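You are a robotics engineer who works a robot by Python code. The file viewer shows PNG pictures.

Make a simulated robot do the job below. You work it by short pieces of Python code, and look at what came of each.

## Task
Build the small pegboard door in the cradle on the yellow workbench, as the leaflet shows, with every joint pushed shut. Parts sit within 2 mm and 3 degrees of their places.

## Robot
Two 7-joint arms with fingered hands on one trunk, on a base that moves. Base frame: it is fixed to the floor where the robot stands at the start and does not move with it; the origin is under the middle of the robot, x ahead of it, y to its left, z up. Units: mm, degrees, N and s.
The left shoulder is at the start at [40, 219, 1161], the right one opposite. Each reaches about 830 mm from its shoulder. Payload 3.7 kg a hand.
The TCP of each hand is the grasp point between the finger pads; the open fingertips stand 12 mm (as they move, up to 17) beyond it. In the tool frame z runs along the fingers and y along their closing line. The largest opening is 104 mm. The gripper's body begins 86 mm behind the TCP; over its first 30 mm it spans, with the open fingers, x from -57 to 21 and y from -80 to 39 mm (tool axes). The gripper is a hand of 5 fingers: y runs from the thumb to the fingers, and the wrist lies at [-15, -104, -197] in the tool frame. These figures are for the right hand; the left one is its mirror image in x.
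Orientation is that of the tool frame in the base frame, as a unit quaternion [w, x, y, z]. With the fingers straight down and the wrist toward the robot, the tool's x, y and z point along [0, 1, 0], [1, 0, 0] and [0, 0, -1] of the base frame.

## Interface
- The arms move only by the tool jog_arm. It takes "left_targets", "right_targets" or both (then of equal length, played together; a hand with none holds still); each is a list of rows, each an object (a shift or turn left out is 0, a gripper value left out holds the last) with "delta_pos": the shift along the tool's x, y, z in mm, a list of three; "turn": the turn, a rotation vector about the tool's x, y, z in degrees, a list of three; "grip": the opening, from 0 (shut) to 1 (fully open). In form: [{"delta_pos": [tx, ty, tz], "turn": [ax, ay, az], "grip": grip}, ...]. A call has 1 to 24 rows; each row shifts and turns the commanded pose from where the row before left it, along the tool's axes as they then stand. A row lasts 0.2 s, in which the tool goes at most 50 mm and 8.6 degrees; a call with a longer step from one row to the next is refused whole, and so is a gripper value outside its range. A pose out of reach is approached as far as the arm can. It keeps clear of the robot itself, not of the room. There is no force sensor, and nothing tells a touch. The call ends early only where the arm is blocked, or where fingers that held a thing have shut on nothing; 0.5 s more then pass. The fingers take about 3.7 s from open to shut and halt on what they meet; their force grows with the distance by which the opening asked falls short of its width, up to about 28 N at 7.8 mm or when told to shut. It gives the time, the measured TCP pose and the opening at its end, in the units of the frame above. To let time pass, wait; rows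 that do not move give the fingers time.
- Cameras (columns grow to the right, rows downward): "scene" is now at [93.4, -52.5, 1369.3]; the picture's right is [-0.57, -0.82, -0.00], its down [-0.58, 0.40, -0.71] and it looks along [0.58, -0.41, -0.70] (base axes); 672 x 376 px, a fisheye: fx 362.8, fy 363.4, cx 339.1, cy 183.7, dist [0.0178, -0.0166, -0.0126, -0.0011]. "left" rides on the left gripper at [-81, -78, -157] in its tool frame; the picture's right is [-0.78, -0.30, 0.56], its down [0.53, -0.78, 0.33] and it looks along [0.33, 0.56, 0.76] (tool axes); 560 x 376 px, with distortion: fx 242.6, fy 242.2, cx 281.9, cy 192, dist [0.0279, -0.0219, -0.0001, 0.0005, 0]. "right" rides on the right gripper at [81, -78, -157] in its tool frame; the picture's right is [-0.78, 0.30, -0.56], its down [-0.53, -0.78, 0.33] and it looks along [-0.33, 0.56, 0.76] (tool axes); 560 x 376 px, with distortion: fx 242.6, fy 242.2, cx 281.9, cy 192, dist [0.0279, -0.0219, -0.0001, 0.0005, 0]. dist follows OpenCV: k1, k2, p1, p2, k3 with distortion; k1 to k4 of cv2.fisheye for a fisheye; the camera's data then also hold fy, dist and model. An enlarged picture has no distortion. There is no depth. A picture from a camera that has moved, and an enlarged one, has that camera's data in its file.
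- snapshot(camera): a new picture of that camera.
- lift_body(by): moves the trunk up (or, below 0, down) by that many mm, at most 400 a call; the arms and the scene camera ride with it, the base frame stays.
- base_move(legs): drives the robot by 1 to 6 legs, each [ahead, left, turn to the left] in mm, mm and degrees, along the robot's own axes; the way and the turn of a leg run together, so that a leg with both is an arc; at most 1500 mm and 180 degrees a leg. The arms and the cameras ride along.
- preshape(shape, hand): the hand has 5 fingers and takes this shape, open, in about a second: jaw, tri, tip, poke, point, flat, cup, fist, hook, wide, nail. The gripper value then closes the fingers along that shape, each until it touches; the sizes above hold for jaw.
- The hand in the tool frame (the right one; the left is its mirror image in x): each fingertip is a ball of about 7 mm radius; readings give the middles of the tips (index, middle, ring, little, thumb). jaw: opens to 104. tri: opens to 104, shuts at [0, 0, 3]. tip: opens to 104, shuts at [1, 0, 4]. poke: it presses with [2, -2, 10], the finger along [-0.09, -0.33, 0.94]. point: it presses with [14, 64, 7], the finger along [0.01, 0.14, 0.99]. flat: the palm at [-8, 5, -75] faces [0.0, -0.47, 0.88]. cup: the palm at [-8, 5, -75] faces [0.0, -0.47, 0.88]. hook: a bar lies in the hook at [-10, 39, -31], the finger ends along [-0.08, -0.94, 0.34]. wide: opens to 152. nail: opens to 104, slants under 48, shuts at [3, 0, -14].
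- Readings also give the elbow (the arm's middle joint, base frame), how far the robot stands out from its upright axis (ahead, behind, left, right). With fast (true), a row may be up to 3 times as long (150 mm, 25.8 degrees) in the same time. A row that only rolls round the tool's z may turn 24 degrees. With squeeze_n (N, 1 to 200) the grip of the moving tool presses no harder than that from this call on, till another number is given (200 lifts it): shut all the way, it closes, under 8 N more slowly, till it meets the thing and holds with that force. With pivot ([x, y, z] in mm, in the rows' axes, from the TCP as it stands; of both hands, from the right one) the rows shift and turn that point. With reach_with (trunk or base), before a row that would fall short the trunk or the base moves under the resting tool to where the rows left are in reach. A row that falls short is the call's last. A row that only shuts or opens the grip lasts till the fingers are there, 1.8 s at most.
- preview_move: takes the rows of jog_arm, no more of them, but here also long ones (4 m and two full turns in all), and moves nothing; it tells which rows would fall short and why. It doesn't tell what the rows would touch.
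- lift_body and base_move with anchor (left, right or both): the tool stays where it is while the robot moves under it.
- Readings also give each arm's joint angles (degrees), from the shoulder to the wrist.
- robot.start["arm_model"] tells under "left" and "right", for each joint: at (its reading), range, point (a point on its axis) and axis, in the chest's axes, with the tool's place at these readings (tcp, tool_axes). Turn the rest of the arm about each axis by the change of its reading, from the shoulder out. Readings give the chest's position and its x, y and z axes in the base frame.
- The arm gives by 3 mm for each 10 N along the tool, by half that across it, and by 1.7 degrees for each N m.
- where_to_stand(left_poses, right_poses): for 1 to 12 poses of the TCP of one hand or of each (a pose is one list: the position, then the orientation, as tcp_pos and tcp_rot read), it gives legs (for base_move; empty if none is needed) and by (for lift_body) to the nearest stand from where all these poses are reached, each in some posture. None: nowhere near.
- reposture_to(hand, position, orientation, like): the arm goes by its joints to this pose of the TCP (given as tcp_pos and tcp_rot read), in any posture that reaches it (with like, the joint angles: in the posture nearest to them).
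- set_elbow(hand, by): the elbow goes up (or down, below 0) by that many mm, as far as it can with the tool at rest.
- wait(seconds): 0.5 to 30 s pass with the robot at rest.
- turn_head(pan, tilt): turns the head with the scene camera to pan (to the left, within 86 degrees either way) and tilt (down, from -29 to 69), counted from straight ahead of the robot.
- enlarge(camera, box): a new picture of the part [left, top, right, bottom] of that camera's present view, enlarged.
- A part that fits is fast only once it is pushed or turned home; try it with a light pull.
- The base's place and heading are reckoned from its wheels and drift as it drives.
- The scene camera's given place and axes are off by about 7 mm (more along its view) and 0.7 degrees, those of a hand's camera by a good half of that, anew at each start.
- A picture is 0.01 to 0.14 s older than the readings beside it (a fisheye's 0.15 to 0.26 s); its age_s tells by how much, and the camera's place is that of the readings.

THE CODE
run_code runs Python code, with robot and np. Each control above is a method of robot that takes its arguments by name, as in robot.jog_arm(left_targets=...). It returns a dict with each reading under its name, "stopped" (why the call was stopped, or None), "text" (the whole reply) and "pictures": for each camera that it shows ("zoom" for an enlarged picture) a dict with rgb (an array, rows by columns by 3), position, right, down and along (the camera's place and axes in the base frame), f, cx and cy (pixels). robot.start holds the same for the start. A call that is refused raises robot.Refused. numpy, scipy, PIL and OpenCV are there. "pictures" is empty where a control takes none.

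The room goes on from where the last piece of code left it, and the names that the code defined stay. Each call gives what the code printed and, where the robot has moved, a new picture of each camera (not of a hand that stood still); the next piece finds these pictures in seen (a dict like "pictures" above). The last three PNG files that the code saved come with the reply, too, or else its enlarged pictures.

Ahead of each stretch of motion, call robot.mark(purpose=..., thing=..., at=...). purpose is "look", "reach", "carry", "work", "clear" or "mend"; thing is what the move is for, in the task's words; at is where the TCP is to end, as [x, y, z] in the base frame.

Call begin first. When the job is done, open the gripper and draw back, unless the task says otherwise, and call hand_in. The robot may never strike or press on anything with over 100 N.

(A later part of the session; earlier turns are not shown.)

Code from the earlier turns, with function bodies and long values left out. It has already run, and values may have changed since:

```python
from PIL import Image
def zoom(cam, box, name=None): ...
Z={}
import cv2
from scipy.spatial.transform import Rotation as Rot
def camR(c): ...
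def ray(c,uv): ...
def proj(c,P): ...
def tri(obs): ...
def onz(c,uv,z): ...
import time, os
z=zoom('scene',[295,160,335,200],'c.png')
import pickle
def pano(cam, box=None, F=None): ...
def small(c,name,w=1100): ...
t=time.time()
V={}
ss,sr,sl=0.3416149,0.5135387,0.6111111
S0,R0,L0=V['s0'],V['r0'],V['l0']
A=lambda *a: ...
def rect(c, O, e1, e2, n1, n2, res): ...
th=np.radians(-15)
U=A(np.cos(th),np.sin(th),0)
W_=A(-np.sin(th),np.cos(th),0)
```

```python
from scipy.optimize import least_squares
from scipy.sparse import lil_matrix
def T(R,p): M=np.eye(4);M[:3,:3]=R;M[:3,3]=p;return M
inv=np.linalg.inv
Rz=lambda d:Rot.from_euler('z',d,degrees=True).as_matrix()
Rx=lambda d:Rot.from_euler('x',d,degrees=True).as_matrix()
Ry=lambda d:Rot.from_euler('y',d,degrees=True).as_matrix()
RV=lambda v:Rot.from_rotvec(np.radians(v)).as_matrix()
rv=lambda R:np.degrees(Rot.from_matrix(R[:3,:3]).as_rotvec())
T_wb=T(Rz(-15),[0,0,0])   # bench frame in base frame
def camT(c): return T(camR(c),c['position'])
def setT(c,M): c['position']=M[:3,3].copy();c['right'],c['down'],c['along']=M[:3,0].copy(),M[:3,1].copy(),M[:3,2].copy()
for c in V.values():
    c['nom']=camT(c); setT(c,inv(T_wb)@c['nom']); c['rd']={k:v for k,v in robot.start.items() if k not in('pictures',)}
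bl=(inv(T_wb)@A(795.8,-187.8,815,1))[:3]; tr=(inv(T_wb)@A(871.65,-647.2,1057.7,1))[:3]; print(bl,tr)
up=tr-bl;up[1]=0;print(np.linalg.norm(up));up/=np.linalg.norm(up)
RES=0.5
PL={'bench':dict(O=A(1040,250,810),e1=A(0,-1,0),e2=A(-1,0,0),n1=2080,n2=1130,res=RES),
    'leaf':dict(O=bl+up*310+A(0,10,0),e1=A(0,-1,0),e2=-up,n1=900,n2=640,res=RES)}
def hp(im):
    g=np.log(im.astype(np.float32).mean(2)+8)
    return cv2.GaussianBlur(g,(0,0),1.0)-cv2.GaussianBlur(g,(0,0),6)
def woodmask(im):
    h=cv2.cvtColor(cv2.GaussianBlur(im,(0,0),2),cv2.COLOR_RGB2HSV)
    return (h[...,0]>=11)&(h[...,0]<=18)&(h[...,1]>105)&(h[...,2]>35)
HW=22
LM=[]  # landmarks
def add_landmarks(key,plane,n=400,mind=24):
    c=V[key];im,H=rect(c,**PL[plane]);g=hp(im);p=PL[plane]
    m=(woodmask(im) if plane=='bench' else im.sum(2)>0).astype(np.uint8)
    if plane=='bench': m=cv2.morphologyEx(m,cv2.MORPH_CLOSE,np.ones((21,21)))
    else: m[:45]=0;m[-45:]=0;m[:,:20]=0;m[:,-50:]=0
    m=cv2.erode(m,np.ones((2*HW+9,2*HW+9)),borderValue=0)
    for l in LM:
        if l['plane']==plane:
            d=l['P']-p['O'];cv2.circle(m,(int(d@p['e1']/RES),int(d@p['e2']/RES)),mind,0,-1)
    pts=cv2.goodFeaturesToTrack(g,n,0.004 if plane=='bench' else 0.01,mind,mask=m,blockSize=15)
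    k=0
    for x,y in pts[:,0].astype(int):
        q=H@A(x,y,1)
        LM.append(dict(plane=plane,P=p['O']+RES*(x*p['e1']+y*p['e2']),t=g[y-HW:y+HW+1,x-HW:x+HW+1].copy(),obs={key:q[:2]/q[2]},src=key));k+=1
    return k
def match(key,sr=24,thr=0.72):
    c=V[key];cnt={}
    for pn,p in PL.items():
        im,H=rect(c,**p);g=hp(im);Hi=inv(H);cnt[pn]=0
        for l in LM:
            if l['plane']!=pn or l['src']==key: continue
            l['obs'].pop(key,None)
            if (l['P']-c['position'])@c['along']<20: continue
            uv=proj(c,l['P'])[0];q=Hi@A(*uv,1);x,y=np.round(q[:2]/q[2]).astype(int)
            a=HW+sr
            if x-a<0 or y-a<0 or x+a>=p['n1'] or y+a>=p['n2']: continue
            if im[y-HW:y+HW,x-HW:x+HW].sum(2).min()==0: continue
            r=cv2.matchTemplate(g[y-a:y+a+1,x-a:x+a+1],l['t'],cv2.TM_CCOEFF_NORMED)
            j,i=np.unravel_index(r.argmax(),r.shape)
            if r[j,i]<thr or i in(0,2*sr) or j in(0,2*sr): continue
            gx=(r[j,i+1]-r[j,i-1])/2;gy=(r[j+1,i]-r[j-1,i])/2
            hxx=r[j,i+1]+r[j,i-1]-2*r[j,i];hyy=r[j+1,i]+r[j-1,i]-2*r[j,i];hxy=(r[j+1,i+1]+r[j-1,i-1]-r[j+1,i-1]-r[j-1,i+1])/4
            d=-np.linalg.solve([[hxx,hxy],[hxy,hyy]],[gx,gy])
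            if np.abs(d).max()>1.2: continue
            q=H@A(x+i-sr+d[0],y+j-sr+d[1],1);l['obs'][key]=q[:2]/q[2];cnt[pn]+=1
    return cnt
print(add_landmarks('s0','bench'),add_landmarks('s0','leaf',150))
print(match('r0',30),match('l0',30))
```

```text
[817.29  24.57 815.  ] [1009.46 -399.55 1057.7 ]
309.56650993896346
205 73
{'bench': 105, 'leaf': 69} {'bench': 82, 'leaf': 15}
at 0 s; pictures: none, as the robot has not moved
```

```python
STAND={0:T_wb.copy()}   # bench frame in the (odometric) base frame per stand
MOUNT={k:np.zeros(6) for k in('scene','left','right')}
for c in V.values(): c['stand']=0
ZB=[810.]
def X(p): return T(RV(p[3:]),p[:3])
def unX(M): return np.r_[M[:3,3],rv(M)]
def BA(keys=None,verbose=True,gauge=None):
    keys=keys or list(V); lms=[l for l in LM if sum(k in keys for k in l['obs'])>=2]
    ci=[];li=[];uv=[]
    for j,l in enumerate(lms):
        for k,q in l['obs'].items():
            if k in keys: c=V[k];ci.append(keys.index(k));li.append(j);uv.append(((q[0]-c['cx'])/c['f'],(q[1]-c['cy'])/c['f']))
    ci,li,uv=np.array(ci),np.array(li),np.array(uv);isb=np.array([l['plane']=='bench' for l in lms])
    C0=[camT(V[k]) for k in keys];nc=len(keys);sts=sorted(STAND);ns=len(sts);mk=list(MOUNT)
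    R0_=np.array([M[:3,:3] for M in C0]);p0=np.array([M[:3,3] for M in C0])
    ng=nc*6+18+ns*6+1
    x0=np.r_[np.zeros(nc*6),np.concatenate([MOUNT[k] for k in mk]),np.zeros(ns*6),ZB[0],np.concatenate([l['P'] for l in lms])]
    def rep(x):
        d=x[:nc*6].reshape(-1,6);P=x[ng:].reshape(-1,3)
        R=R0_@Rot.from_rotvec(np.radians(d[:,3:])).as_matrix();p=p0+np.einsum('nij,nj->ni',R0_,d[:,:3])
        q=np.einsum('nji,nj->ni',R[ci],P[li]-p[ci]);return (q[:,:2]/q[:,2:]-uv)*q[:,2:]  # mm
    def pri(x):
        d=x[:nc*6].reshape(-1,6);m=x[nc*6:nc*6+18].reshape(3,6);s=x[nc*6+18:ng-1].reshape(-1,6);out=[]
        for i,k in enumerate(keys):
            c=V[k];Tw=STAND[c['stand']]@X(s[sts.index(c['stand'])])
            e=unX(inv(c['nom']@X(m[mk.index(c['cam'])]))@Tw@C0[i]@X(d[i]));out.append(e/A(.7,.7,.7,.15,.15,.15)/c.get('loose',1))
        for i,k in enumerate(mk): out.append(m[i]/(A(3.5,3.5,6,.4,.4,.4)*(1 if k=='scene' else .6)))
        for i,k in enumerate(sts):
            e=unX(inv(T_wb)@STAND[k]@X(s[i]));out.append(e/(A(.01,.01,.01,.001,.001,.001) if k==0 else A(50,50,.3,.03,.03,5)))
        return np.concatenate(out)
    import scipy.sparse as sp, scipy.sparse.linalg as spl
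    x=x0.copy();n=len(x);no=len(ci)
    for it in range(14):
        r=rep(x);e=np.linalg.norm(r,axis=1);sc=max(0.15,1.5*np.median(e));w=1/np.sqrt(1+(e/sc)**2)/0.12
        if it>5: w[e>6*sc]=0
        rows=[];cols=[];vals=[]
        for j in range(9):
            dx=np.zeros(n)
            if j<6: dx[j:nc*6:6]=1e-4;col=ci*6+j
            else: dx[ng+j-6::3]=1e-4;col=ng+li*3+j-6
            J=(rep(x+dx)-r)/1e-4*w[:,None]
            for a in(0,1): rows.append(np.arange(no)*2+a);cols.append(col);vals.append(J[:,a])
        J1=sp.csr_matrix((np.concatenate(vals),(np.concatenate(rows),np.concatenate(cols))),shape=(2*no,n));r1=(r*w[:,None]).ravel()
        r2=pri(x);J2=np.zeros((len(r2),ng))
        for j in range(ng): dx=np.zeros(n);dx[j]=1e-4;J2[:,j]=(pri(x+dx)-r2)/1e-4
        J2=sp.hstack([sp.csr_matrix(J2),sp.csr_matrix((len(r2),n-ng))])
        ib=np.where(isb)[0];r3=(x[ng+ib*3+2]-x[ng-1])/.02
        J3=sp.csr_matrix((np.r_[np.ones(len(ib)),-np.ones(len(ib))]/.02,(np.r_[np.arange(len(ib)),np.arange(len(ib))],np.r_[ng+ib*3+2,np.full(len(ib),ng-1)])),shape=(len(ib),n))
        J=sp.vstack([J1,J2,J3]).tocsc();rr=np.r_[r1,r2,r3]
        st=spl.spsolve((J.T@J+sp.eye(n)*1e-4).tocsc(),J.T@rr);x-=st
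        if it>7 and np.abs(st[:ng]).max()<2e-3: break
    e=np.linalg.norm(rep(x),axis=1)
    for i,k in enumerate(keys): setT(V[k],C0[i]@X(x[i*6:i*6+6]))
    pr=pri(x)
    for i,k in enumerate(mk): MOUNT[k]=x[nc*6+i*6:nc*6+i*6+6].copy()
    for i,k in enumerate(sts): STAND[k]=STAND[k]@X(x[nc*6+18+i*6:nc*6+24+i*6])
    ZB[0]=x[ng-1]
    for j,l in enumerate(lms): l['P']=x[ng+3*j:ng+3*j+3].copy();l['err']=e[li==j].max();l['good']=(e[li==j]<.5).sum()>=2
    for l in LM:
        if l['plane']=='bench' and not l.get('good'): l['P']=onz(V[l['src']],l['obs'][l['src']],ZB[0])
    if verbose:
        for i,k in enumerate(keys): print(k,(ci==i).sum(),'med',np.median(e[ci==i]).round(3),'out',(e[ci==i]>.6).sum(),V[k]['position'],'prior',pr[i*6:i*6+6]*A(.7,.7,.7,.15,.15,.15))
        print('zb',ZB,MOUNT,{k:unX(v) for k,v in STAND.items()})
BA()
P=np.array([l['P'] for l in LM if l['plane']=='leaf' and l.get('good')]);m=P.mean(0);u_,s_,vt=np.linalg.svd(P-m);print(m,vt[2],s_[2]/np.sqrt(len(P)))
```

```text
s0 193 med 0.092 out 15 [ 209.17  -71.31 1332.79] prior [ 0.22 -2.11  1.43 -0.02  0.02  0.04]
r0 174 med 0.098 out 6 [ 316.37 -158.4  1276.83] prior [-3.73 -3.97 -1.76 -0.   -0.01  0.03]
l0 97 med 0.056 out 2 [ 323.54  -52.9  1287.98] prior [ 4.56  0.49 -2.14  0.03 -0.05 -0.01]
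zb [np.float64(1079.557347331136)] {'scene': array([  5.81, -52.47, 105.45,  -0.16,   0.15,   0.32]), 'left': array([ 41.  ,   4.36, -56.56,   0.07,  -0.12,  -0.02]), 'right': array([-33.62, -35.71, -46.39,  -0.01,  -0.02,   0.08])} {0: array([ -0.,   0.,  -0.,  -0.,  -0., -15.])}
[ 564.58 -146.62 1137.32] [-0.87 -0.01  0.5 ] 0.30335265931891675
at 0 s; pictures: none, as the robot has not moved
```

```python
import scipy.sparse as sp, scipy.sparse.linalg as spl
def BA(keys=None,verbose=True):
    keys=keys or list(V); lms=[l for l in LM if sum(k in keys for k in l['obs'])>=2]
    ci=[];li=[];uv=[];dep=[]
    for j,l in enumerate(lms):
        for k,q in l['obs'].items():
            if k in keys: c=V[k];ci.append(keys.index(k));li.append(j);uv.append(((q[0]-c['cx'])/c['f'],(q[1]-c['cy'])/c['f']));dep.append((l['P']-c['position'])@c['along'])
    ci,li,uv,dep=np.array(ci),np.array(li),np.array(uv),np.array(dep)[:,None];isb=np.array([l['plane']=='bench' for l in lms])
    C0=[camT(V[k]) for k in keys];nc=len(keys);sts=sorted(STAND);ns=len(sts);mk=list(MOUNT)
    R0_=np.array([M[:3,:3] for M in C0]);p0=np.array([M[:3,3] for M in C0])
    ng=nc*6+18+ns*6+1
    x0=np.r_[np.zeros(nc*6),np.concatenate([MOUNT[k] for k in mk]),np.zeros(ns*6),ZB[0],np.concatenate([l['P'] for l in lms])]
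    def rep(x):
        d=x[:nc*6].reshape(-1,6);P=x[ng:].reshape(-1,3)
        R=R0_@Rot.from_rotvec(np.radians(d[:,3:])).as_matrix();p=p0+np.einsum('nij,nj->ni',R0_,d[:,:3])
        q=np.einsum('nji,nj->ni',R[ci],P[li]-p[ci]);return (q[:,:2]/q[:,2:]-uv)*dep
    def pri(x):
        d=x[:nc*6].reshape(-1,6);m=x[nc*6:nc*6+18].reshape(3,6);s=x[nc*6+18:ng-1].reshape(-1,6);out=[]
        for i,k in enumerate(keys):
            c=V[k];Tw=STAND[c['stand']]@X(s[sts.index(c['stand'])])
            e=unX(inv(c['nom']@X(m[mk.index(c['cam'])]))@Tw@C0[i]@X(d[i]));out.append(e/A(.7,.7,.7,.15,.15,.15)/c.get('loose',1))
        for i,k in enumerate(mk): out.append(m[i]/(A(3.5,3.5,6,.4,.4,.4)*(1 if k=='scene' else .6)))
        for i,k in enumerate(sts):
            e=unX(inv(T_wb)@STAND[k]@X(s[i]));out.append(e/(A(.01,.01,.01,.001,.001,.001) if k==0 else A(50,50,.3,.03,.03,5)))
        return np.concatenate(out)
    x=x0.copy();n=len(x);no=len(ci)
    for it in range(14):
        r=rep(x);e=np.linalg.norm(r,axis=1);sc=max(0.2,1.5*np.median(e));w=1/np.sqrt(1+(e/sc)**2)/0.25
        if it>5: w[e>5*sc]=0
        rows=[];cols=[];vals=[]
        for j in range(9):
            dx=np.zeros(n)
            if j<6: dx[j:nc*6:6]=1e-4;col=ci*6+j
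            else: dx[ng+j-6::3]=1e-4;col=ng+li*3+j-6
            J=(rep(x+dx)-r)/1e-4*w[:,None]
            for a in(0,1): rows.append(np.arange(no)*2+a);cols.append(col);vals.append(J[:,a])
        J1=sp.csr_matrix((np.concatenate(vals),(np.concatenate(rows),np.concatenate(cols))),shape=(2*no,n));r1=(r*w[:,None]).ravel()
        r2=pri(x);J2=np.zeros((len(r2),ng))
        for j in range(ng): dx=np.zeros(n);dx[j]=1e-4;J2[:,j]=(pri(x+dx)-r2)/1e-4
        J2=sp.hstack([sp.csr_matrix(J2),sp.csr_matrix((len(r2),n-ng))])
        ib=np.where(isb)[0];r3=(x[ng+ib*3+2]-x[ng-1])/.02
        J3=sp.csr_matrix((np.r_[np.ones(len(ib)),-np.ones(len(ib))]/.02,(np.r_[np.arange(len(ib)),np.arange(len(ib))],np.r_[ng+ib*3+2,np.full(len(ib),ng-1)])),shape=(len(ib),n))
        J=sp.vstack([J1,J2,J3]).tocsc();rr=np.r_[r1,r2,r3]
        st=spl.spsolve((J.T@J+sp.eye(n)*1e-4).tocsc(),J.T@rr);x-=st
        if it>7 and np.abs(st[:ng]).max()<5e-3: break
    e=np.linalg.norm(rep(x),axis=1)
    for i,k in enumerate(keys): setT(V[k],C0[i]@X(x[i*6:i*6+6]))
    pr=pri(x)
    for i,k in enumerate(mk): MOUNT[k]=x[nc*6+i*6:nc*6+i*6+6].copy()
    for i,k in enumerate(sts): STAND[k]=STAND[k]@X(x[nc*6+18+i*6:nc*6+24+i*6])
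    ZB[0]=x[ng-1]
    for j,l in enumerate(lms): l['P']=x[ng+3*j:ng+3*j+3].copy();l['err']=e[li==j].max();l['good']=(e[li==j]<.5).sum()>=2
    for l in LM:
        if l['plane']=='bench' and not l.get('good'): l['P']=onz(V[l['src']],l['obs'][l['src']],ZB[0])
    if verbose:
        for i,k in enumerate(keys): print(k,(ci==i).sum(),'med',np.median(e[ci==i]).round(3),'out',(e[ci==i]>.6).sum(),V[k]['position'],'prior',pr[i*6:i*6+6]*A(.7,.7,.7,.15,.15,.15)*V[k].get('loose',1))
        print('zb',ZB,MOUNT,{k:unX(v) for k,v in STAND.items()})
STAND={0:T_wb.copy()};MOUNT={k:np.zeros(6) for k in('scene','left','right')};ZB=[810.]
for c in V.values(): setT(c,inv(T_wb)@c['nom'])
LM.clear();add_landmarks('s0','bench'),add_landmarks('s0','leaf',150);print(match('r0',30),match('l0',30))
BA()
P=np.array([l['P'] for l in LM if l['plane']=='leaf' and l.get('good')]);m=P.mean(0);u_,s_,vt=np.linalg.svd(P-m);print(m,vt[2],s_[2]/np.sqrt(len(P)))
```

```text
{'bench': 105, 'leaf': 69} {'bench': 82, 'leaf': 15}
s0 193 med 0.039 out 1 [ 104.51  -28.71 1370.11] prior [ 0.07 -0.06  0.01 -0.03  0.03  0.03]
r0 174 med 0.045 out 21 [ 341.55 -220.65 1246.03] prior [-0.02 -0.02  0.07 -0.03 -0.02 -0.01]
l0 97 med 0.038 out 3 [ 357.26   11.21 1270.59] prior [-0.06  0.07 -0.01 -0.02 -0.04  0.  ]
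zb [np.float64(809.3826788821526)] {'scene': array([ 1.73, -1.5 ,  0.42, -0.23,  0.19,  0.22]), 'left': array([-0.57,  0.67, -0.37, -0.05, -0.1 ,  0.01]), 'right': array([-0.16, -0.16,  1.93, -0.09, -0.05, -0.02])} {0: array([ -0.,   0.,   0.,  -0.,  -0., -15.])}
[ 886.2  -192.53  936.36] [-0.87 -0.    0.5 ] 0.5499378784251713
at 0 s; pictures: none, as the robot has not moved
```

```python
PL['bench']['O'][2]=ZB[0]
def zc(z,c):
    d=dict(z);setT(d,camT(c));return d
st,cr,pn,Lst,Rcr,Rst=zc(Z['st'],S0),zc(Z['cr'],S0),zc(Z['pn'],S0),zc(Z['Lst'],L0),zc(Z['Rcr'],R0),zc(Z['Rst'],R0)
def pt(n,*o): P,e=tri(o);print(n,P,e);return P
pt('blk top near-right',(st,(488,538)),(Lst,(382,314)),(Rst,(214,201)))
pt('blk top near-left',(st,(334,578)),(Lst,(285,345)),(Rst,(114,101)))
pt('blk top far-right',(st,(457,305)),(Lst,(323,144)),(Rst,(439,132)))
pt('st1 bot near-right',(st,(456,513)),(Lst,(351,297)),(Rst,(229,173)))
pt('st1 bot near-left',(st,(359,536)),(Lst,(293,317)),(Rst,(167,112)))
pt('st2 bot near-right',(st,(436,358)),(Lst,(317,186)),(Rst,(383,130)))
pt('st1 shoulder near-left',(st,(238,309)),(Lst,(211,227)))
pt('st1 shoulder near-right',(st,(355,278)),(Lst,(281,188)))
pt('st1 tenon near-left',(st,(235,252)),(Lst,(201,194)))
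pt('st1 tenon near-right',(st,(314,234)),(Lst,(250,169)))
pt('rail far-left',(cr,(90,379)),(Rcr,(181,78)),(L0,A(908,274)/sl))
pt('cradle near-left',(cr,(81,482)),(Rcr,(109,101)),(L0,A(904,393)/sl))
pt('cradle far-left',(cr,(38,374)),(Rcr,(182,53)),(L0,A(829,274)/sl))
pt('top rail far-left',(cr,(46,263)),(Rcr,(259,33)),(L0,A(822,143)/sl))
pt('top rail far-right',(cr,(483,166)),(Rcr,(445,239)))
pt('panel bottom near',(pn,(414,529)),(R0,A(862,817)/sr))
print(onz(pn,(361,615),ZB[0]),onz(pn,(96,346),ZB[0]))
def crop(c,P,half,name=None,out=900,lines=None,pts=None):
    uv=proj(c,P)[0];d=(P-c['position'])@c['along'];h=half*c['f']/d;s=out/(2*h)
    M=np.array([[s,0,out/2-s*uv[0]],[0,s,out/2-s*uv[1]]])
    src=c['rgb'] if s>.7 else cv2.GaussianBlur(c['rgb'],(0,0),.45/s)
    im=cv2.warpAffine(src,M,(out,out),flags=cv2.INTER_CUBIC)
    k=dict(position=c['position'],right=c['right'],down=c['down'],along=c['along'],f=c['f']*s,cx=c['cx']*s+M[0,2],cy=c['cy']*s+M[1,2],rgb=im)
    o=im.copy()
    for a,b in (lines or []):
        q=(proj(k,np.array([a,b]))*16).astype(int);cv2.line(o,tuple(q[0].tolist()),tuple(q[1].tolist()),(0,255,255),1,cv2.LINE_AA,4)
    if pts is not None and len(pts):
        for q in (proj(k,np.array(pts))*16).astype(int): cv2.circle(o,tuple(q.tolist()),16,(255,0,0),-1,cv2.LINE_AA,4)
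    k['shown']=o
    if name: Image.fromarray(o).save(name)
    return k
ka=crop(S0,A(590,95,995),45,'a.png');kb=crop(L0,A(590,95,995),45,'b.png');kc=crop(R0,A(560,-580,860),70,'c.png')
```

```text
blk top near-right [553.42  58.09 844.35] [2.05 2.19 0.79]
blk top near-left [555.47 128.56 842.25] [0.46 0.36 0.13]
blk top far-right [720.14  59.9  842.87] [0.39 0.24 0.51]
st1 bot near-right [575.37  73.18 841.78] [0.69 0.71 0.41]
st1 bot near-left [575.53 117.09 842.19] [0.79 0.98 0.95]
st2 bot near-right [684.84  74.14 840.43] [0.14 0.56 0.54]
st1 shoulder near-left [573.29 114.88 991.83] [0.03 0.03]
st1 shoulder near-right [581.45  72.02 987.48] [0.56 0.56]
st1 tenon near-left [ 580.09  108.48 1013.91] [0.37 0.37]
st1 tenon near-right [ 582.25   79.67 1012.53] [0.24 0.24]
rail far-left [ 629.25 -141.31  863.39] [0.96 0.53 0.75]
cradle near-left [ 574.06 -119.67  846.3 ] [0.63 0.71 0.6 ]
cradle far-left [ 662.58 -120.    845.09] [0.23 0.2  0.23]
top rail far-left [ 746.1  -147.33  853.41] [0.64 0.28 0.47]
top rail far-right [ 743.11 -439.64  855.48] [1. 1.]
panel bottom near [ 537.77 -582.69  847.39] [0.8 0.8]
[ 525.5  -555.45  809.38] [ 769.23 -553.52  809.38]
at 0 s; pictures: a.png, b.png, c.png
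```

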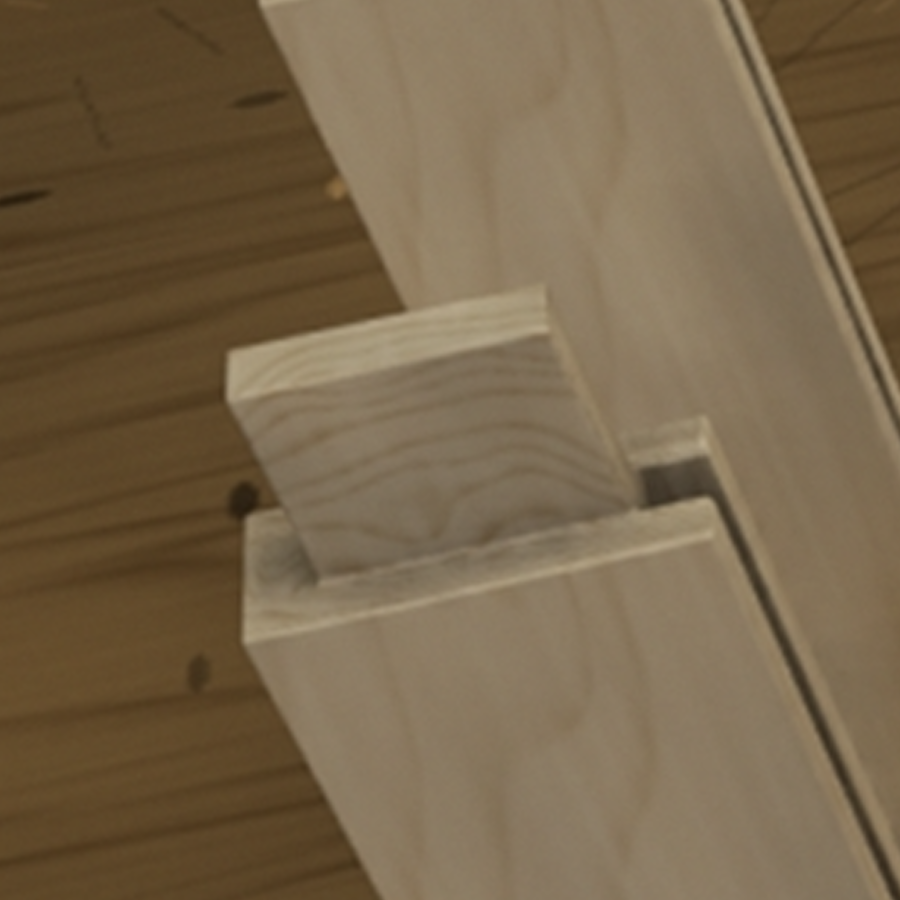

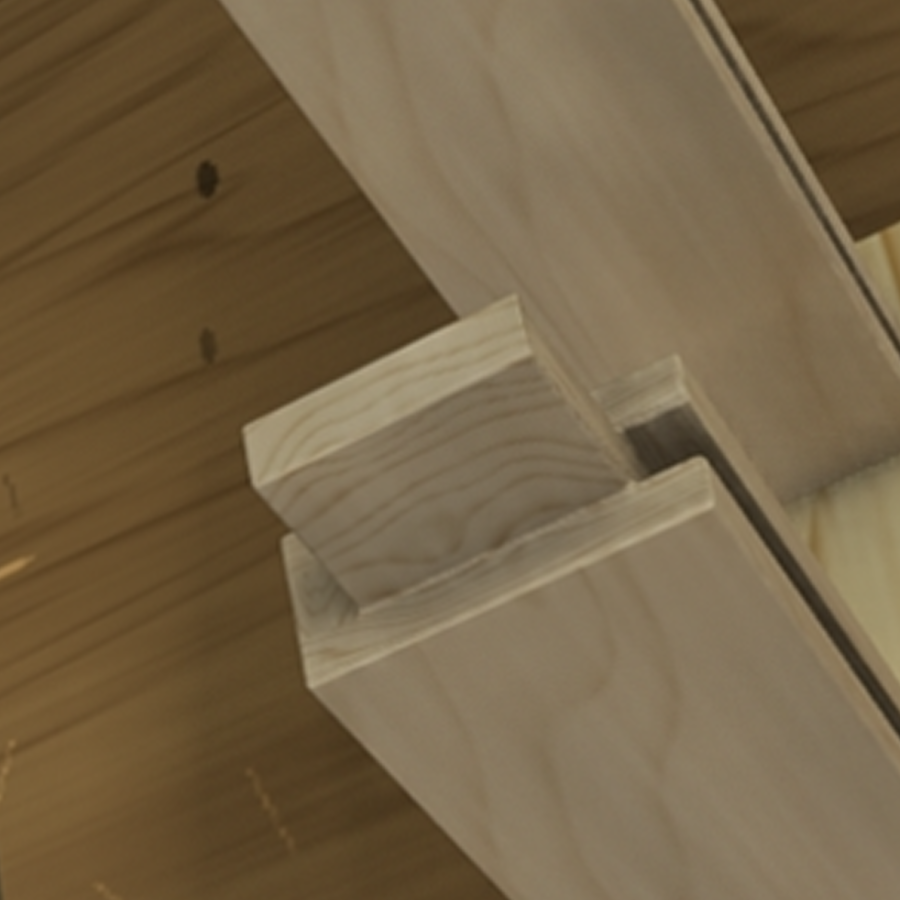

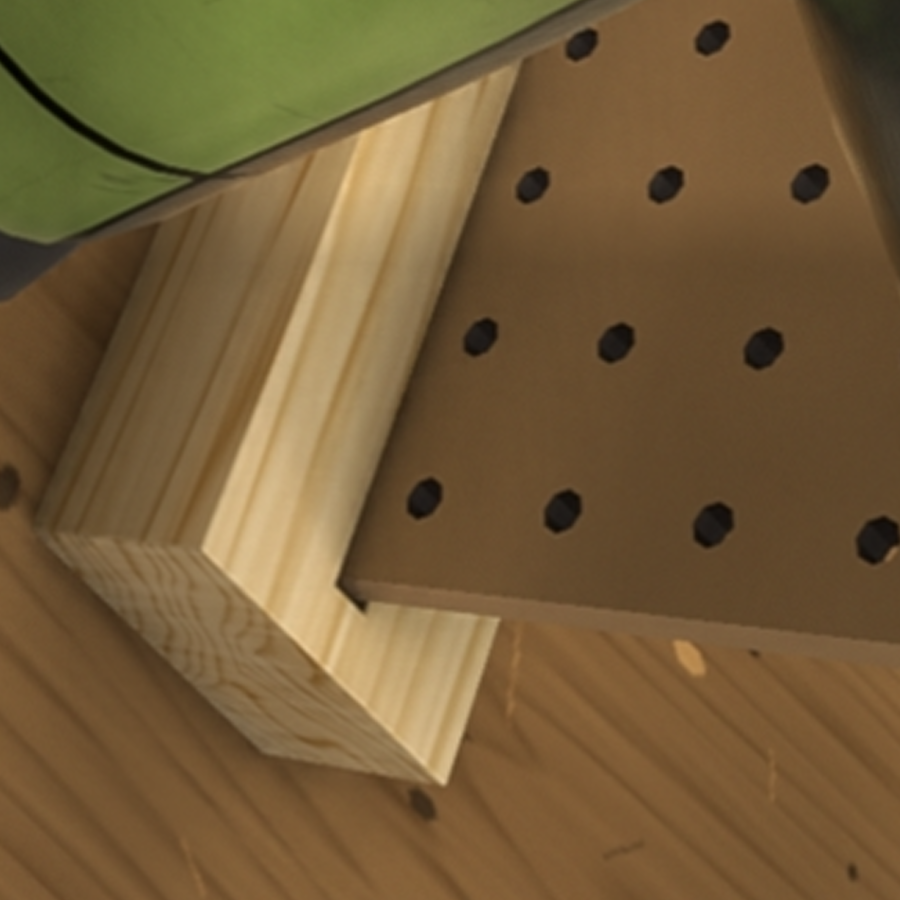

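```python
from scipy.ndimage import map_coordinates, gaussian_filter1d
def rectE(x0,x1,y0,y1,z):
    p=[A(x0,y0,z),A(x1,y0,z),A(x1,y1,z),A(x0,y1,z)];return p,[(p[i],p[(i+1)%4]) for i in range(4)]
def boxE(lo,hi):
    a,ea=rectE(lo[0],hi[0],lo[1],hi[1],lo[2]);b,eb=rectE(lo[0],hi[0],lo[1],hi[1],hi[2]);return ea+eb+list(zip(a,b))
D=dict(T=20.,W=44.,L=148.,tt=8.5,ty0=-14.,ty1=16.,tl=24.,gw=7.,gd=8.,tpx=0.,tpy=0.,
       RL=294.,RH=44.,RT=20.,mw=9.,m0=110.,m1=141.,rgw=7.,PW=220.,PH=162.,PT=5.)
def stileM(d,bottom=True):
    t,w,L=d['T']/2,d['W']/2,d['L'];g=d['gw']/2
    E=[];B=[(A(-t,-w+d['gd'],-L),A(t,w,0)),(A(-t,-w,-L),A(-g,w,0)),(A(g,-w,-L),A(t,w,0))]
    out=[(-t,-w),(-t,w),(t,w),(t,-w),(g,-w),(g,-w+d['gd']),(-g,-w+d['gd']),(-g,-w)]
    for i,(x,y) in enumerate(out):
        x2,y2=out[(i+1)%8]
        if i not in(5,6): E.append((A(x,y,0),A(x,y,-L)))
        if i!=5:
            for z in(0,-L): E.append((A(x,y,z),A(x2,y2,z)))
    for z0,z1 in [(0,d['tl'])]+([(-L,-L-d['tl'])] if bottom else []):
        h=d['tt']/2;a,ea=rectE(-h,h,d['ty0'],d['ty1'],z0);b,eb=rectE(-h+d['tpx'],h-d['tpx'],d['ty0']+d['tpy'],d['ty1']-d['tpy'],z1)
        E+=[ea[3],ea[1]]+eb+list(zip(a,b));B.append((A(-h+d['tpx'],d['ty0']+d['tpy'],min(z0,z1)),A(h-d['tpx'],d['ty1']-d['tpy'],max(z0,z1))))
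    return E,B
def railM(d):  # origin: middle of grooved face, z out of that face
    lo,hi=A(-d['RT']/2,-d['RL']/2,-d['RH']),A(d['RT']/2,d['RL']/2,0);E=boxE(lo,hi);m=d['mw']/2;g=d['rgw']/2
    for s in(1,-1):
        E.append((A(s*g,-d['m0'],0),A(s*g,d['m0'],0)));E.append((A(-m,s*d['m1'],0),A(m,s*d['m1'],0)))
        for x in(m,-m): E.append((A(x,s*d['m0'],0),A(x,s*d['m1'],0)))
    return E,[(lo,hi)]
def panelM(d): # origin: middle of top edge
    lo,hi=A(-d['PT']/2,-d['PW']/2,-d['PH']),A(d['PT']/2,d['PW']/2,0);return boxE(lo,hi),[(lo,hi)]
def fixedM(lo,hi): return lambda d:(boxE(A(*lo),A(*hi)),[(A(*lo),A(*hi))])
OBJ={'st1':[stileM,T(np.eye(3),[585.5,94.6,990])],'st2':[stileM,T(np.eye(3),[692.5,95,990])],
     'rail':[railM,T(np.eye(3),[619.2,-288,863.4])],'top':[railM,T(Rx(180),[735,-293.5,809.4])],
     'blk':[fixedM((555.5,59.5,809.4),(720.5,129,842.2)),np.eye(4)],'cradle':[fixedM((574,-456,809.4),(663,-120,845.5)),np.eye(4)]}
tf=lambda M,P:np.asarray(P)@M[:3,:3].T+M[:3,3]
def visible(c,P):
    vis=np.ones(len(P),bool)
    for n,(f,M) in OBJ.items():
        Mi=inv(M);o=tf(Mi,c['position']);Q=tf(Mi,P);d=Q-o;d[np.abs(d)<1e-9]=1e-9
        for lo,hi in f(D)[1]:
            t0=(lo+.12-o)/d;t1=(hi-.12-o)/d;a=np.minimum(t0,t1).max(1);b=np.maximum(t0,t1).min(1)
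            vis&=~((a<b)&(a<1)&(b>0))
    return vis
def samples(name,step=2.5):
    E=OBJ[name][0](D)[0];ei=[];tt=[]
    for i,(a,b) in enumerate(E):
        L=np.linalg.norm(b-a);n=int(min(40,max(1,(L-2)/step)));ts=(np.linspace(1.2/L,1-1.2/L,n) if n>1 else [.5]);ei+=[i]*n;tt+=list(ts)
    return np.array(ei),np.array(tt)
def spts(f,d,M,ei,tt):
    E=np.array(f(d)[0]);a,b=E[ei,0],E[ei,1];return tf(M,a+(b-a)*tt[:,None]),(b-a)@M[:3,:3].T
def findedges(c,P,Dr,rng,minc=2.0):
    uv=proj(c,P);t=proj(c,P+Dr/np.linalg.norm(Dr,axis=1)[:,None])-uv;t/=np.linalg.norm(t,axis=1)[:,None];n=np.c_[-t[:,1],t[:,0]]
    dep=(P-c['position'])@c['along'];pm=c['f']/np.maximum(dep,30);R=int(np.ceil(rng*np.median(pm)))+3
    s=np.arange(-R,R+.1,.5);prof=0;bad=np.zeros(len(P),bool)
    for k in(-3,-2,-1,0,1,2,3):
        q=uv[:,None]+n[:,None]*s[None,:,None]+t[:,None]*k
        v=cv2.remap(c['rgb'],q[...,0].astype(np.float32),q[...,1].astype(np.float32),cv2.INTER_LINEAR).astype(float);bad|=(v.sum(2)==0).any(1);prof=prof+v/7
    g=np.linalg.norm(gaussian_filter1d(prof,1.6,axis=1,order=1),axis=2)*2
    pk=np.zeros_like(g,bool);pk[:,1:-1]=(g[:,1:-1]>g[:,:-2])&(g[:,1:-1]>=g[:,2:])
    sc=np.sqrt(g)*np.exp(-.5*(s[None]/(pm[:,None]*rng*.7))**2)*pk*(g>minc)*(np.abs(s[None])<=pm[:,None]*rng+.5)
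    j=sc.argmax(1).clip(1,len(s)-2);i=np.arange(len(P));ok=(sc[i,j]>0)&~bad&(dep>30)
    off=s[j]+.5*(g[i,j-1]-g[i,j+1])/(2*(g[i,j-1]+g[i,j+1]-2*g[i,j])-1e-9)
    if 'mask' in c: ok&=cv2.remap(c['mask'],uv[:,:1].astype(np.float32),uv[:,1:].astype(np.float32),cv2.INTER_NEAREST)[:,0]==0
    return uv+n*off[:,None],n,pm,ok,g[i,j]
def fit(names,keys,dims=(),dof='xyzabc',rngs=(2,1.2,.7,.5),prior=(5,3),verbose=True):
    if isinstance(names,str): names=[names]
    idx=['xyzabc'.index(a) for a in dof];nd=len(idx);M00={n:OBJ[n][1].copy() for n in names}
    for rng in rngs:
        data=[]
        for n in names:
            ei,tt=samples(n);P,Dr=spts(OBJ[n][0],D,OBJ[n][1],ei,tt)
            for k in keys:
                c=V[k];v=visible(c,P)
                if v.sum()==0: continue
                q,nn,pm,ok,g=findedges(c,P[v],Dr[v],rng)
                if ok.sum(): data.append((n,k,ei[v][ok],tt[v][ok],q[ok],nn[ok],pm[ok],np.minimum(1,g[ok]/8)))
        def unpack(x):
            Ms={}
            for i,n in enumerate(names): p=np.zeros(6);p[idx]=x[i*nd:(i+1)*nd];Ms[n]=OBJ[n][1]@X(p)
            d=dict(D)
            for i,k in enumerate(dims): d[k]=D[k]+x[len(names)*nd+i]
            return Ms,d
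        def res(x,split=False):
            Ms,d=unpack(x);out=[]
            for n,k,ei,tt,q,nn,pm,w in data: out.append(((proj(V[k],spts(OBJ[n][0],d,Ms[n],ei,tt)[0])-q)*nn).sum(1)/pm*(1 if split else w))
            if split: return out
            return np.concatenate(out+[unX(inv(M00[n])@Ms[n])/np.repeat(prior,3)*.2 for n in names]+[x[len(names)*nd:]*.05])
        r=least_squares(res,np.zeros(len(names)*nd+len(dims)),loss='cauchy',f_scale=max(.15,rng*.25))
        sp_=res(r.x,True);Ms,d=unpack(r.x);D.update(d)
        for n in names: OBJ[n][1]=Ms[n]
    if verbose:
        sd=np.sqrt(np.diag(np.linalg.pinv(r.jac.T@r.jac)))*.3
        for i,n in enumerate(names): M=OBJ[n][1];print(n,M[:3,3],'euler xyz',Rot.from_matrix(M[:3,:3]).as_euler('xyz',degrees=True),'sd',sd[i*nd:(i+1)*nd])
        print([(a[0],a[1],len(e),int((np.abs(e)<.25).sum())) for a,e in zip(data,sp_)],{k:round(D[k],2) for k in dims})
def show(key,P,half,name,objs=None,out=900):
    c=V[key];pts=[]
    for n in (objs if objs is not None else OBJ):
        ei,tt=samples(n,1.5);Q,_=spts(OBJ[n][0],D,OBJ[n][1],ei,tt);v=visible(c,Q)&((Q-c['position'])@c['along']>20);pts+=list(Q[v])
    return crop(c,np.asarray(P,float),half,name,out,pts=pts)
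fit(['st1','st2'],['s0','l0','r0'],dims=('T','W','L','tt','ty0','ty1','tl','gw','tpx','tpy'),rngs=(2,1.5,1.2,.7,.5))
fit(['rail','top'],['s0','l0','r0'],dims=('RL','RH','RT','mw','m1','rgw'),dof='xyzc',rngs=(2,1.5,1.2,.7,.5))
show('s0',(620,95,930),120,'a.png');show('l0',(620,-160,860),60,'b.png');show('s0',(620,-400,860),60,'c.png');
```

```text
st1 [584.07  94.32 989.39] euler xyz [ 0.   -0.1  -0.31] sd [0.16 0.07 0.19 0.05 0.09 0.14]
st2 [691.65  94.13 989.61] euler xyz [ 0.04 -0.24 -0.39] sd [0.3  0.09 0.27 0.05 0.15 0.15]
[('st1', 's0', 262, 217), ('st1', 'l0', 264, 221), ('st1', 'r0', 139, 122), ('st2', 's0', 236, 231), ('st2', 'l0', 248, 221), ('st2', 'r0', 103, 99)] {'T': np.float64(19.67), 'W': np.float64(43.7), 'L': np.float64(149.74), 'tt': np.float64(6.28), 'ty0': np.float64(-14.44), 'ty1': np.float64(14.44), 'tl': np.float64(24.6), 'gw': np.float64(6.41), 'tpx': np.float64(-0.84), 'tpy': np.float64(-0.06)}
rail [ 618.03 -287.8   865.16] euler xyz [ 0.    0.   -0.08] sd [0.09 0.07 0.11 0.01]
top [ 736.99 -293.88  807.37] euler xyz [180.     0.    -0.07] sd [0.14 0.07 0.21 0.02]
[('rail', 's0', 243, 240), ('rail', 'l0', 73, 71), ('rail', 'r0', 201, 199), ('top', 's0', 184, 155), ('top', 'l0', 90, 77), ('top', 'r0', 142, 123)] {'RL': np.float64(293.69), 'RH': np.float64(45.99), 'RT': np.float64(19.63), 'mw': np.float64(8.21), 'm1': np.float64(139.86), 'rgw': np.float64(6.46)}
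at 0 s; pictures: a.png, b.png, c.png
```

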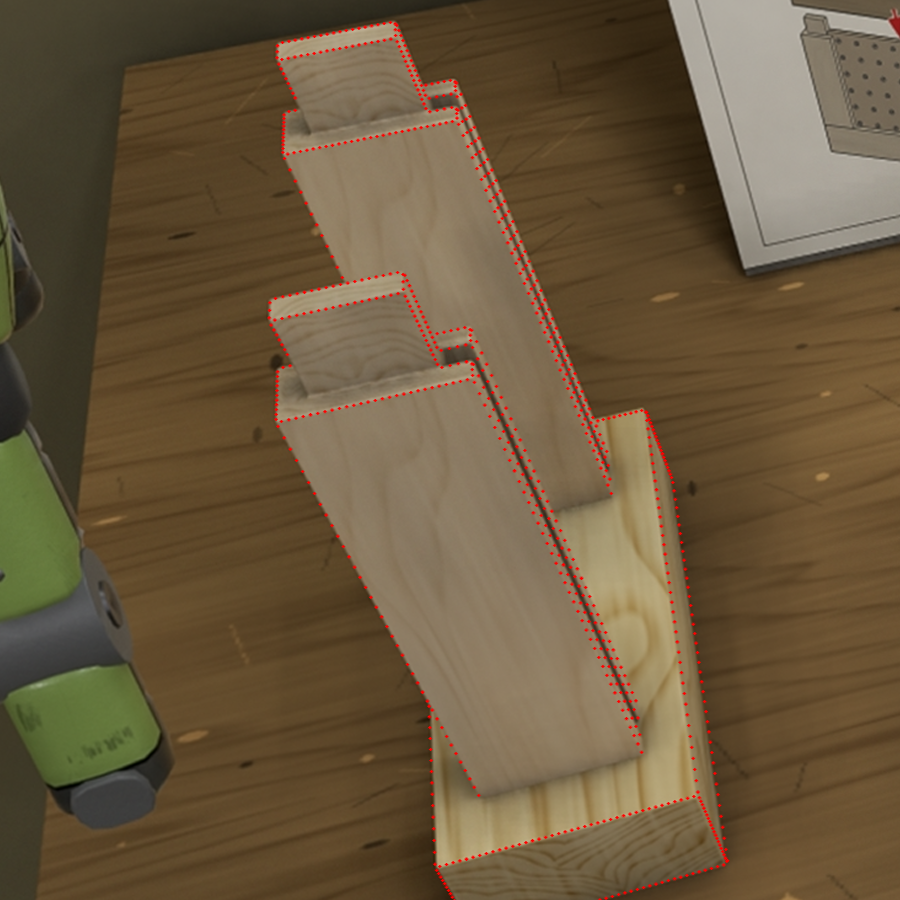

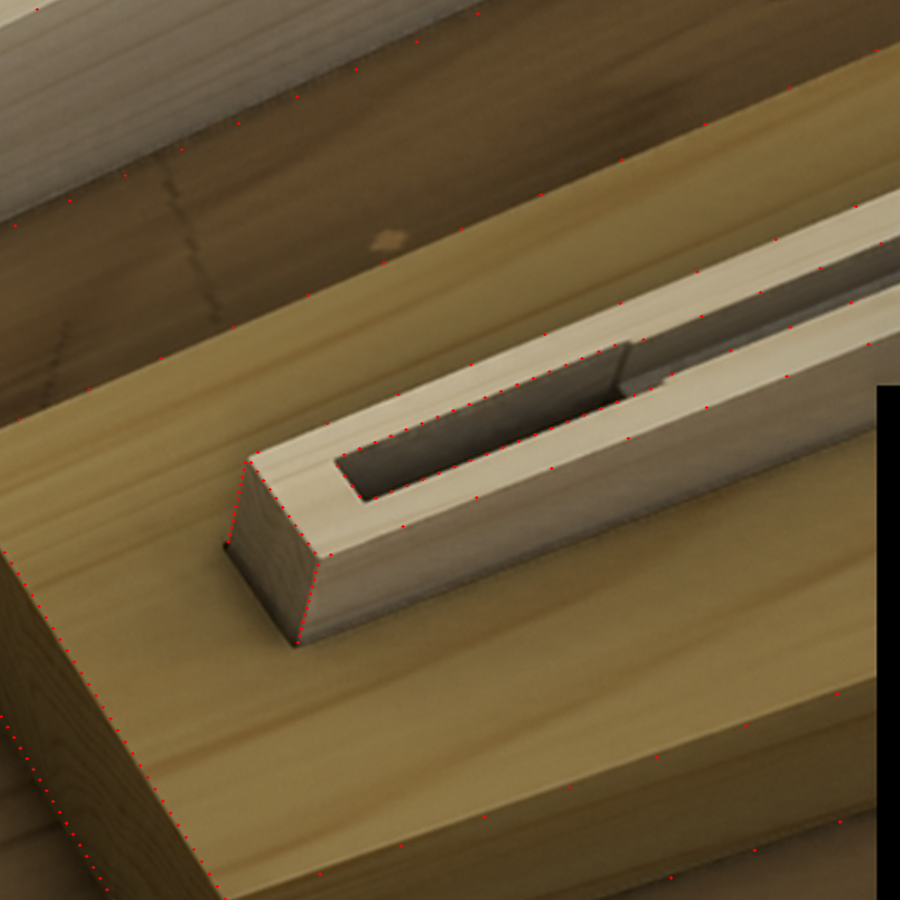

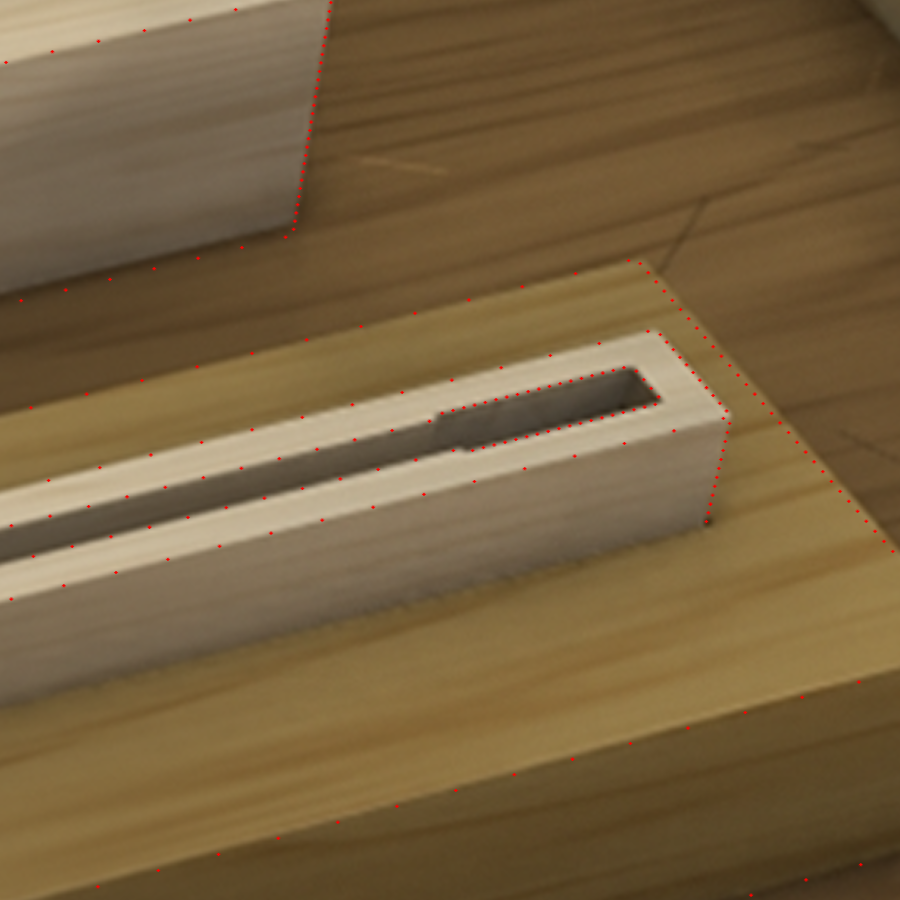

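```python
D.update(tpx=0,tpy=0,tt=7.9,RH=44.,L=147.5);OBJ['top'][1][2,3]=809.4
fit(['st1','st2'],['s0','l0','r0'],dims=('T','W','L','tt','ty0','ty1','tl','gw'),rngs=(1,.7,.5))
fit(['rail','top'],['s0','l0','r0'],dims=('RL','RH','RT','mw','m1','rgw'),dof='xyzc',rngs=(1,.7,.5))
def onplane(c,uv,ax,val):
    o,d=ray(c,uv); return o+d*(val-o[ax])/d[ax]
P=pt('hole',(pn,(399,494)),(kc,(425,498)));pt('hole',(pn,(417,450)),(kc,(563,511)));pt('hole',(pn,(436,404)),(kc,(713,525)));pt('hole',(pn,(328,429)),(kc,(533,185)))
print(onplane(pn,(512,296),1,P[1]),onplane(pn,(521,293),0,538))
# arm model
AM=robot.start['arm_model']
def fk(side,q,full=False):
    m=AM[side];R=np.eye(3);t=np.zeros(3);pts=[];axs=[]
    for i in range(7):
        a=A(*m['axis'][i]);a/=np.linalg.norm(a);p=A(*m['point'][i]);pts.append(R@p+t);axs.append(R@a)
        th=np.radians(q[i]-m['at'][i]);K=np.array([[0,-a[2],a[1]],[a[2],0,-a[0]],[-a[1],a[0],0]]);Ri=np.eye(3)+np.sin(th)*K+(1-np.cos(th))*K@K
        t=t+R@(p-Ri@p);R=R@Ri
    M=T(R@np.array(m['tool_axes']).T,R@A(*m['tcp'])+t)
    return (M,np.array(pts),np.array(axs)) if full else M
def ik(side,M,q0,it=60,center=0.05):
    rg=np.array(AM[side]['range']);q=np.array(q0,float);mid=rg.mean(1);hw=(rg[:,1]-rg[:,0])/2
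    for k in range(it):
        F,p,a=fk(side,q,True);e=np.r_[M[:3,3]-F[:3,3],200*Rot.from_matrix(M[:3,:3]@F[:3,:3].T).as_rotvec()]
        J=np.r_[np.cross(a,F[:3,3]-p).T,200*a.T];Ji=J.T@inv(J@J.T+100*np.eye(6))
        dq=Ji@e+(np.eye(7)-Ji@J)@(-center*((q-mid)/hw)**5)*(k<it-8);dq=np.degrees(dq);dq*=min(1,15/np.abs(dq).max())
        q=np.clip(q+dq,rg[:,0],rg[:,1])
    return q,np.linalg.norm(e),np.minimum(q-rg[:,0],rg[:,1]-q).min()
RDOWN=np.array([[0,1,0],[1,0,0],[0,0,-1.]])
for s in('left','right'):
    F,p,a=fk(s,robot.start[s+'_joint angles'],True);print(F[:3,3],np.linalg.norm(p[3]-p[1]),np.linalg.norm(p[5]-p[3]),tf(inv(F),p[5]),a[6]@F[:3,:3])
```

```text
st1 [584.1   94.32 989.35] euler xyz [ 0.   -0.1  -0.34] sd [0.15 0.07 0.17 0.04 0.08 0.13]
st2 [691.48  94.09 989.72] euler xyz [ 0.07 -0.33 -0.34] sd [0.25 0.07 0.21 0.04 0.12 0.14]
[('st1', 's0', 309, 241), ('st1', 'l0', 306, 247), ('st1', 'r0', 154, 128), ('st2', 's0', 272, 257), ('st2', 'l0', 284, 251), ('st2', 'r0', 125, 112)] {'T': np.float64(19.68), 'W': np.float64(43.7), 'L': np.float64(147.09), 'tt': np.float64(8.03), 'ty0': np.float64(-14.4), 'ty1': np.float64(14.44), 'tl': np.float64(24.62), 'gw': np.float64(6.42)}
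rail [ 618.04 -287.8   865.16] euler xyz [ 0.    0.   -0.08] sd [0.09 0.07 0.11 0.01]
top [ 737.01 -293.89  809.87] euler xyz [180.     0.    -0.08] sd [0.13 0.06 0.14 0.02]
[('rail', 's0', 243, 240), ('rail', 'l0', 73, 71), ('rail', 'r0', 201, 199), ('top', 's0', 186, 184), ('top', 'l0', 93, 90), ('top', 'r0', 150, 145)] {'RL': np.float64(293.7), 'RH': np.float64(43.46), 'RT': np.float64(19.63), 'mw': np.float64(8.21), 'm1': np.float64(139.87), 'rgw': np.float64(6.46)}
hole [ 551.24 -578.79  859.59] [0.03 0.03]
hole [ 550.87 -578.18  887.01] [0.09 0.09]
hole [ 550.56 -577.69  914.18] [0.11 0.11]
hole [ 606.75 -579.46  858.67] [0.15 0.15]
[ 536.92 -578.79  980.19] [ 538.   -584.7   979.68]
[423.49   2.85 -45.19] 317.803429215206 293.52303146431285 [  15.   -104.45 -197.27] [ 0.  -0.6 -0.8]
[ 346.31 -378.22  -68.72] 317.85405341800134 293.5004968198163 [ -14.97 -104.36 -197.24] [0.  0.6 0.8]
at 0 s; pictures: none, as the robot has not moved
```

```python
def q2R(q): return Rot.from_quat([q[1],q[2],q[3],q[0]]).as_matrix()
def R2q(R): q=Rot.from_matrix(R).as_quat();return [q[3],q[0],q[1],q[2]]
def tcp(r,s): return T(q2R(r[s+'_tcp_rot']),r[s+'_tcp_pos'])
def G(p,psi=0): return T(Rz(psi)@RDOWN,p)
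def row(a,b,grip=None):
    d=inv(a)@b;r=dict(delta_pos=[round(float(v),3) for v in d[:3,3]],turn=[round(float(v),3) for v in rv(d)])
    if grip is not None: r['grip']=float(grip)
    return r
def prev(side,cur,Ms):
    rows=[]
    for M in Ms: rows.append(row(cur,M));cur=M
    return robot.preview_move(**{side+'_targets':rows})
def emu(u0,v0,h,lift): return inv(T(Rz(h),[u0,v0,lift]))
for sg in(-1,1):
    E=emu(140,-230,0,60)
    path=[G((584,0,1120),sg*90),G((584,100,1060),sg*180),G((584,100,965),sg*180),G((584,100,1010),sg*180),G((560,-100,1040),sg*90),G((618,-420,1030),0),G((618,-420,985),0),G((618,-420,1080),0),G((691,86,1060)),G((691,86,965)),G((691,86,1030)),G((618,-170,1030)),G((618,-170,985))]
    r=prev('left',tcp(robot.start,'left'),[E@M for M in path]);print(sg,r['text'],r.keys())
```

```text
-1 every row is in reach
left fingertips at the last pose, as now bent (base frame): [[536.0, 55.0, 923.0], [537.0, 72.0, 922.0], [538.0, 89.0, 926.0], [534.0, 104.0, 945.0], [419.0, 61.0, 924.0]] dict_keys(['stopped', 'text', 'every row is in reach', 'left fingertips at the last pose, as now bent (base frame)', 'pictures'])
1 left hand would fall short: row 2, 3, 4, 5 (row 2: joint 3, 7 at its end (1 is at the shoulder); short by 49.0 mm and 39.0 degrees; another posture of the arm reaches the last pose; with reach_with the robot looks for a place from which the rows are in reach)
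left fingertips at the last pose, as now bent (base frame): [[536.0, 55.0, 923.0], [537.0, 72.0, 922.0], [538.0, 89.0, 926.0], [534.0, 104.0, 945.0], [419.0, 61.0, 924.0]] dict_keys(['stopped', 'text', 'left hand would fall short', 'left fingertips at the last pose, as now bent (base frame)', 'pictures'])
at 0 s; pictures: scene
```

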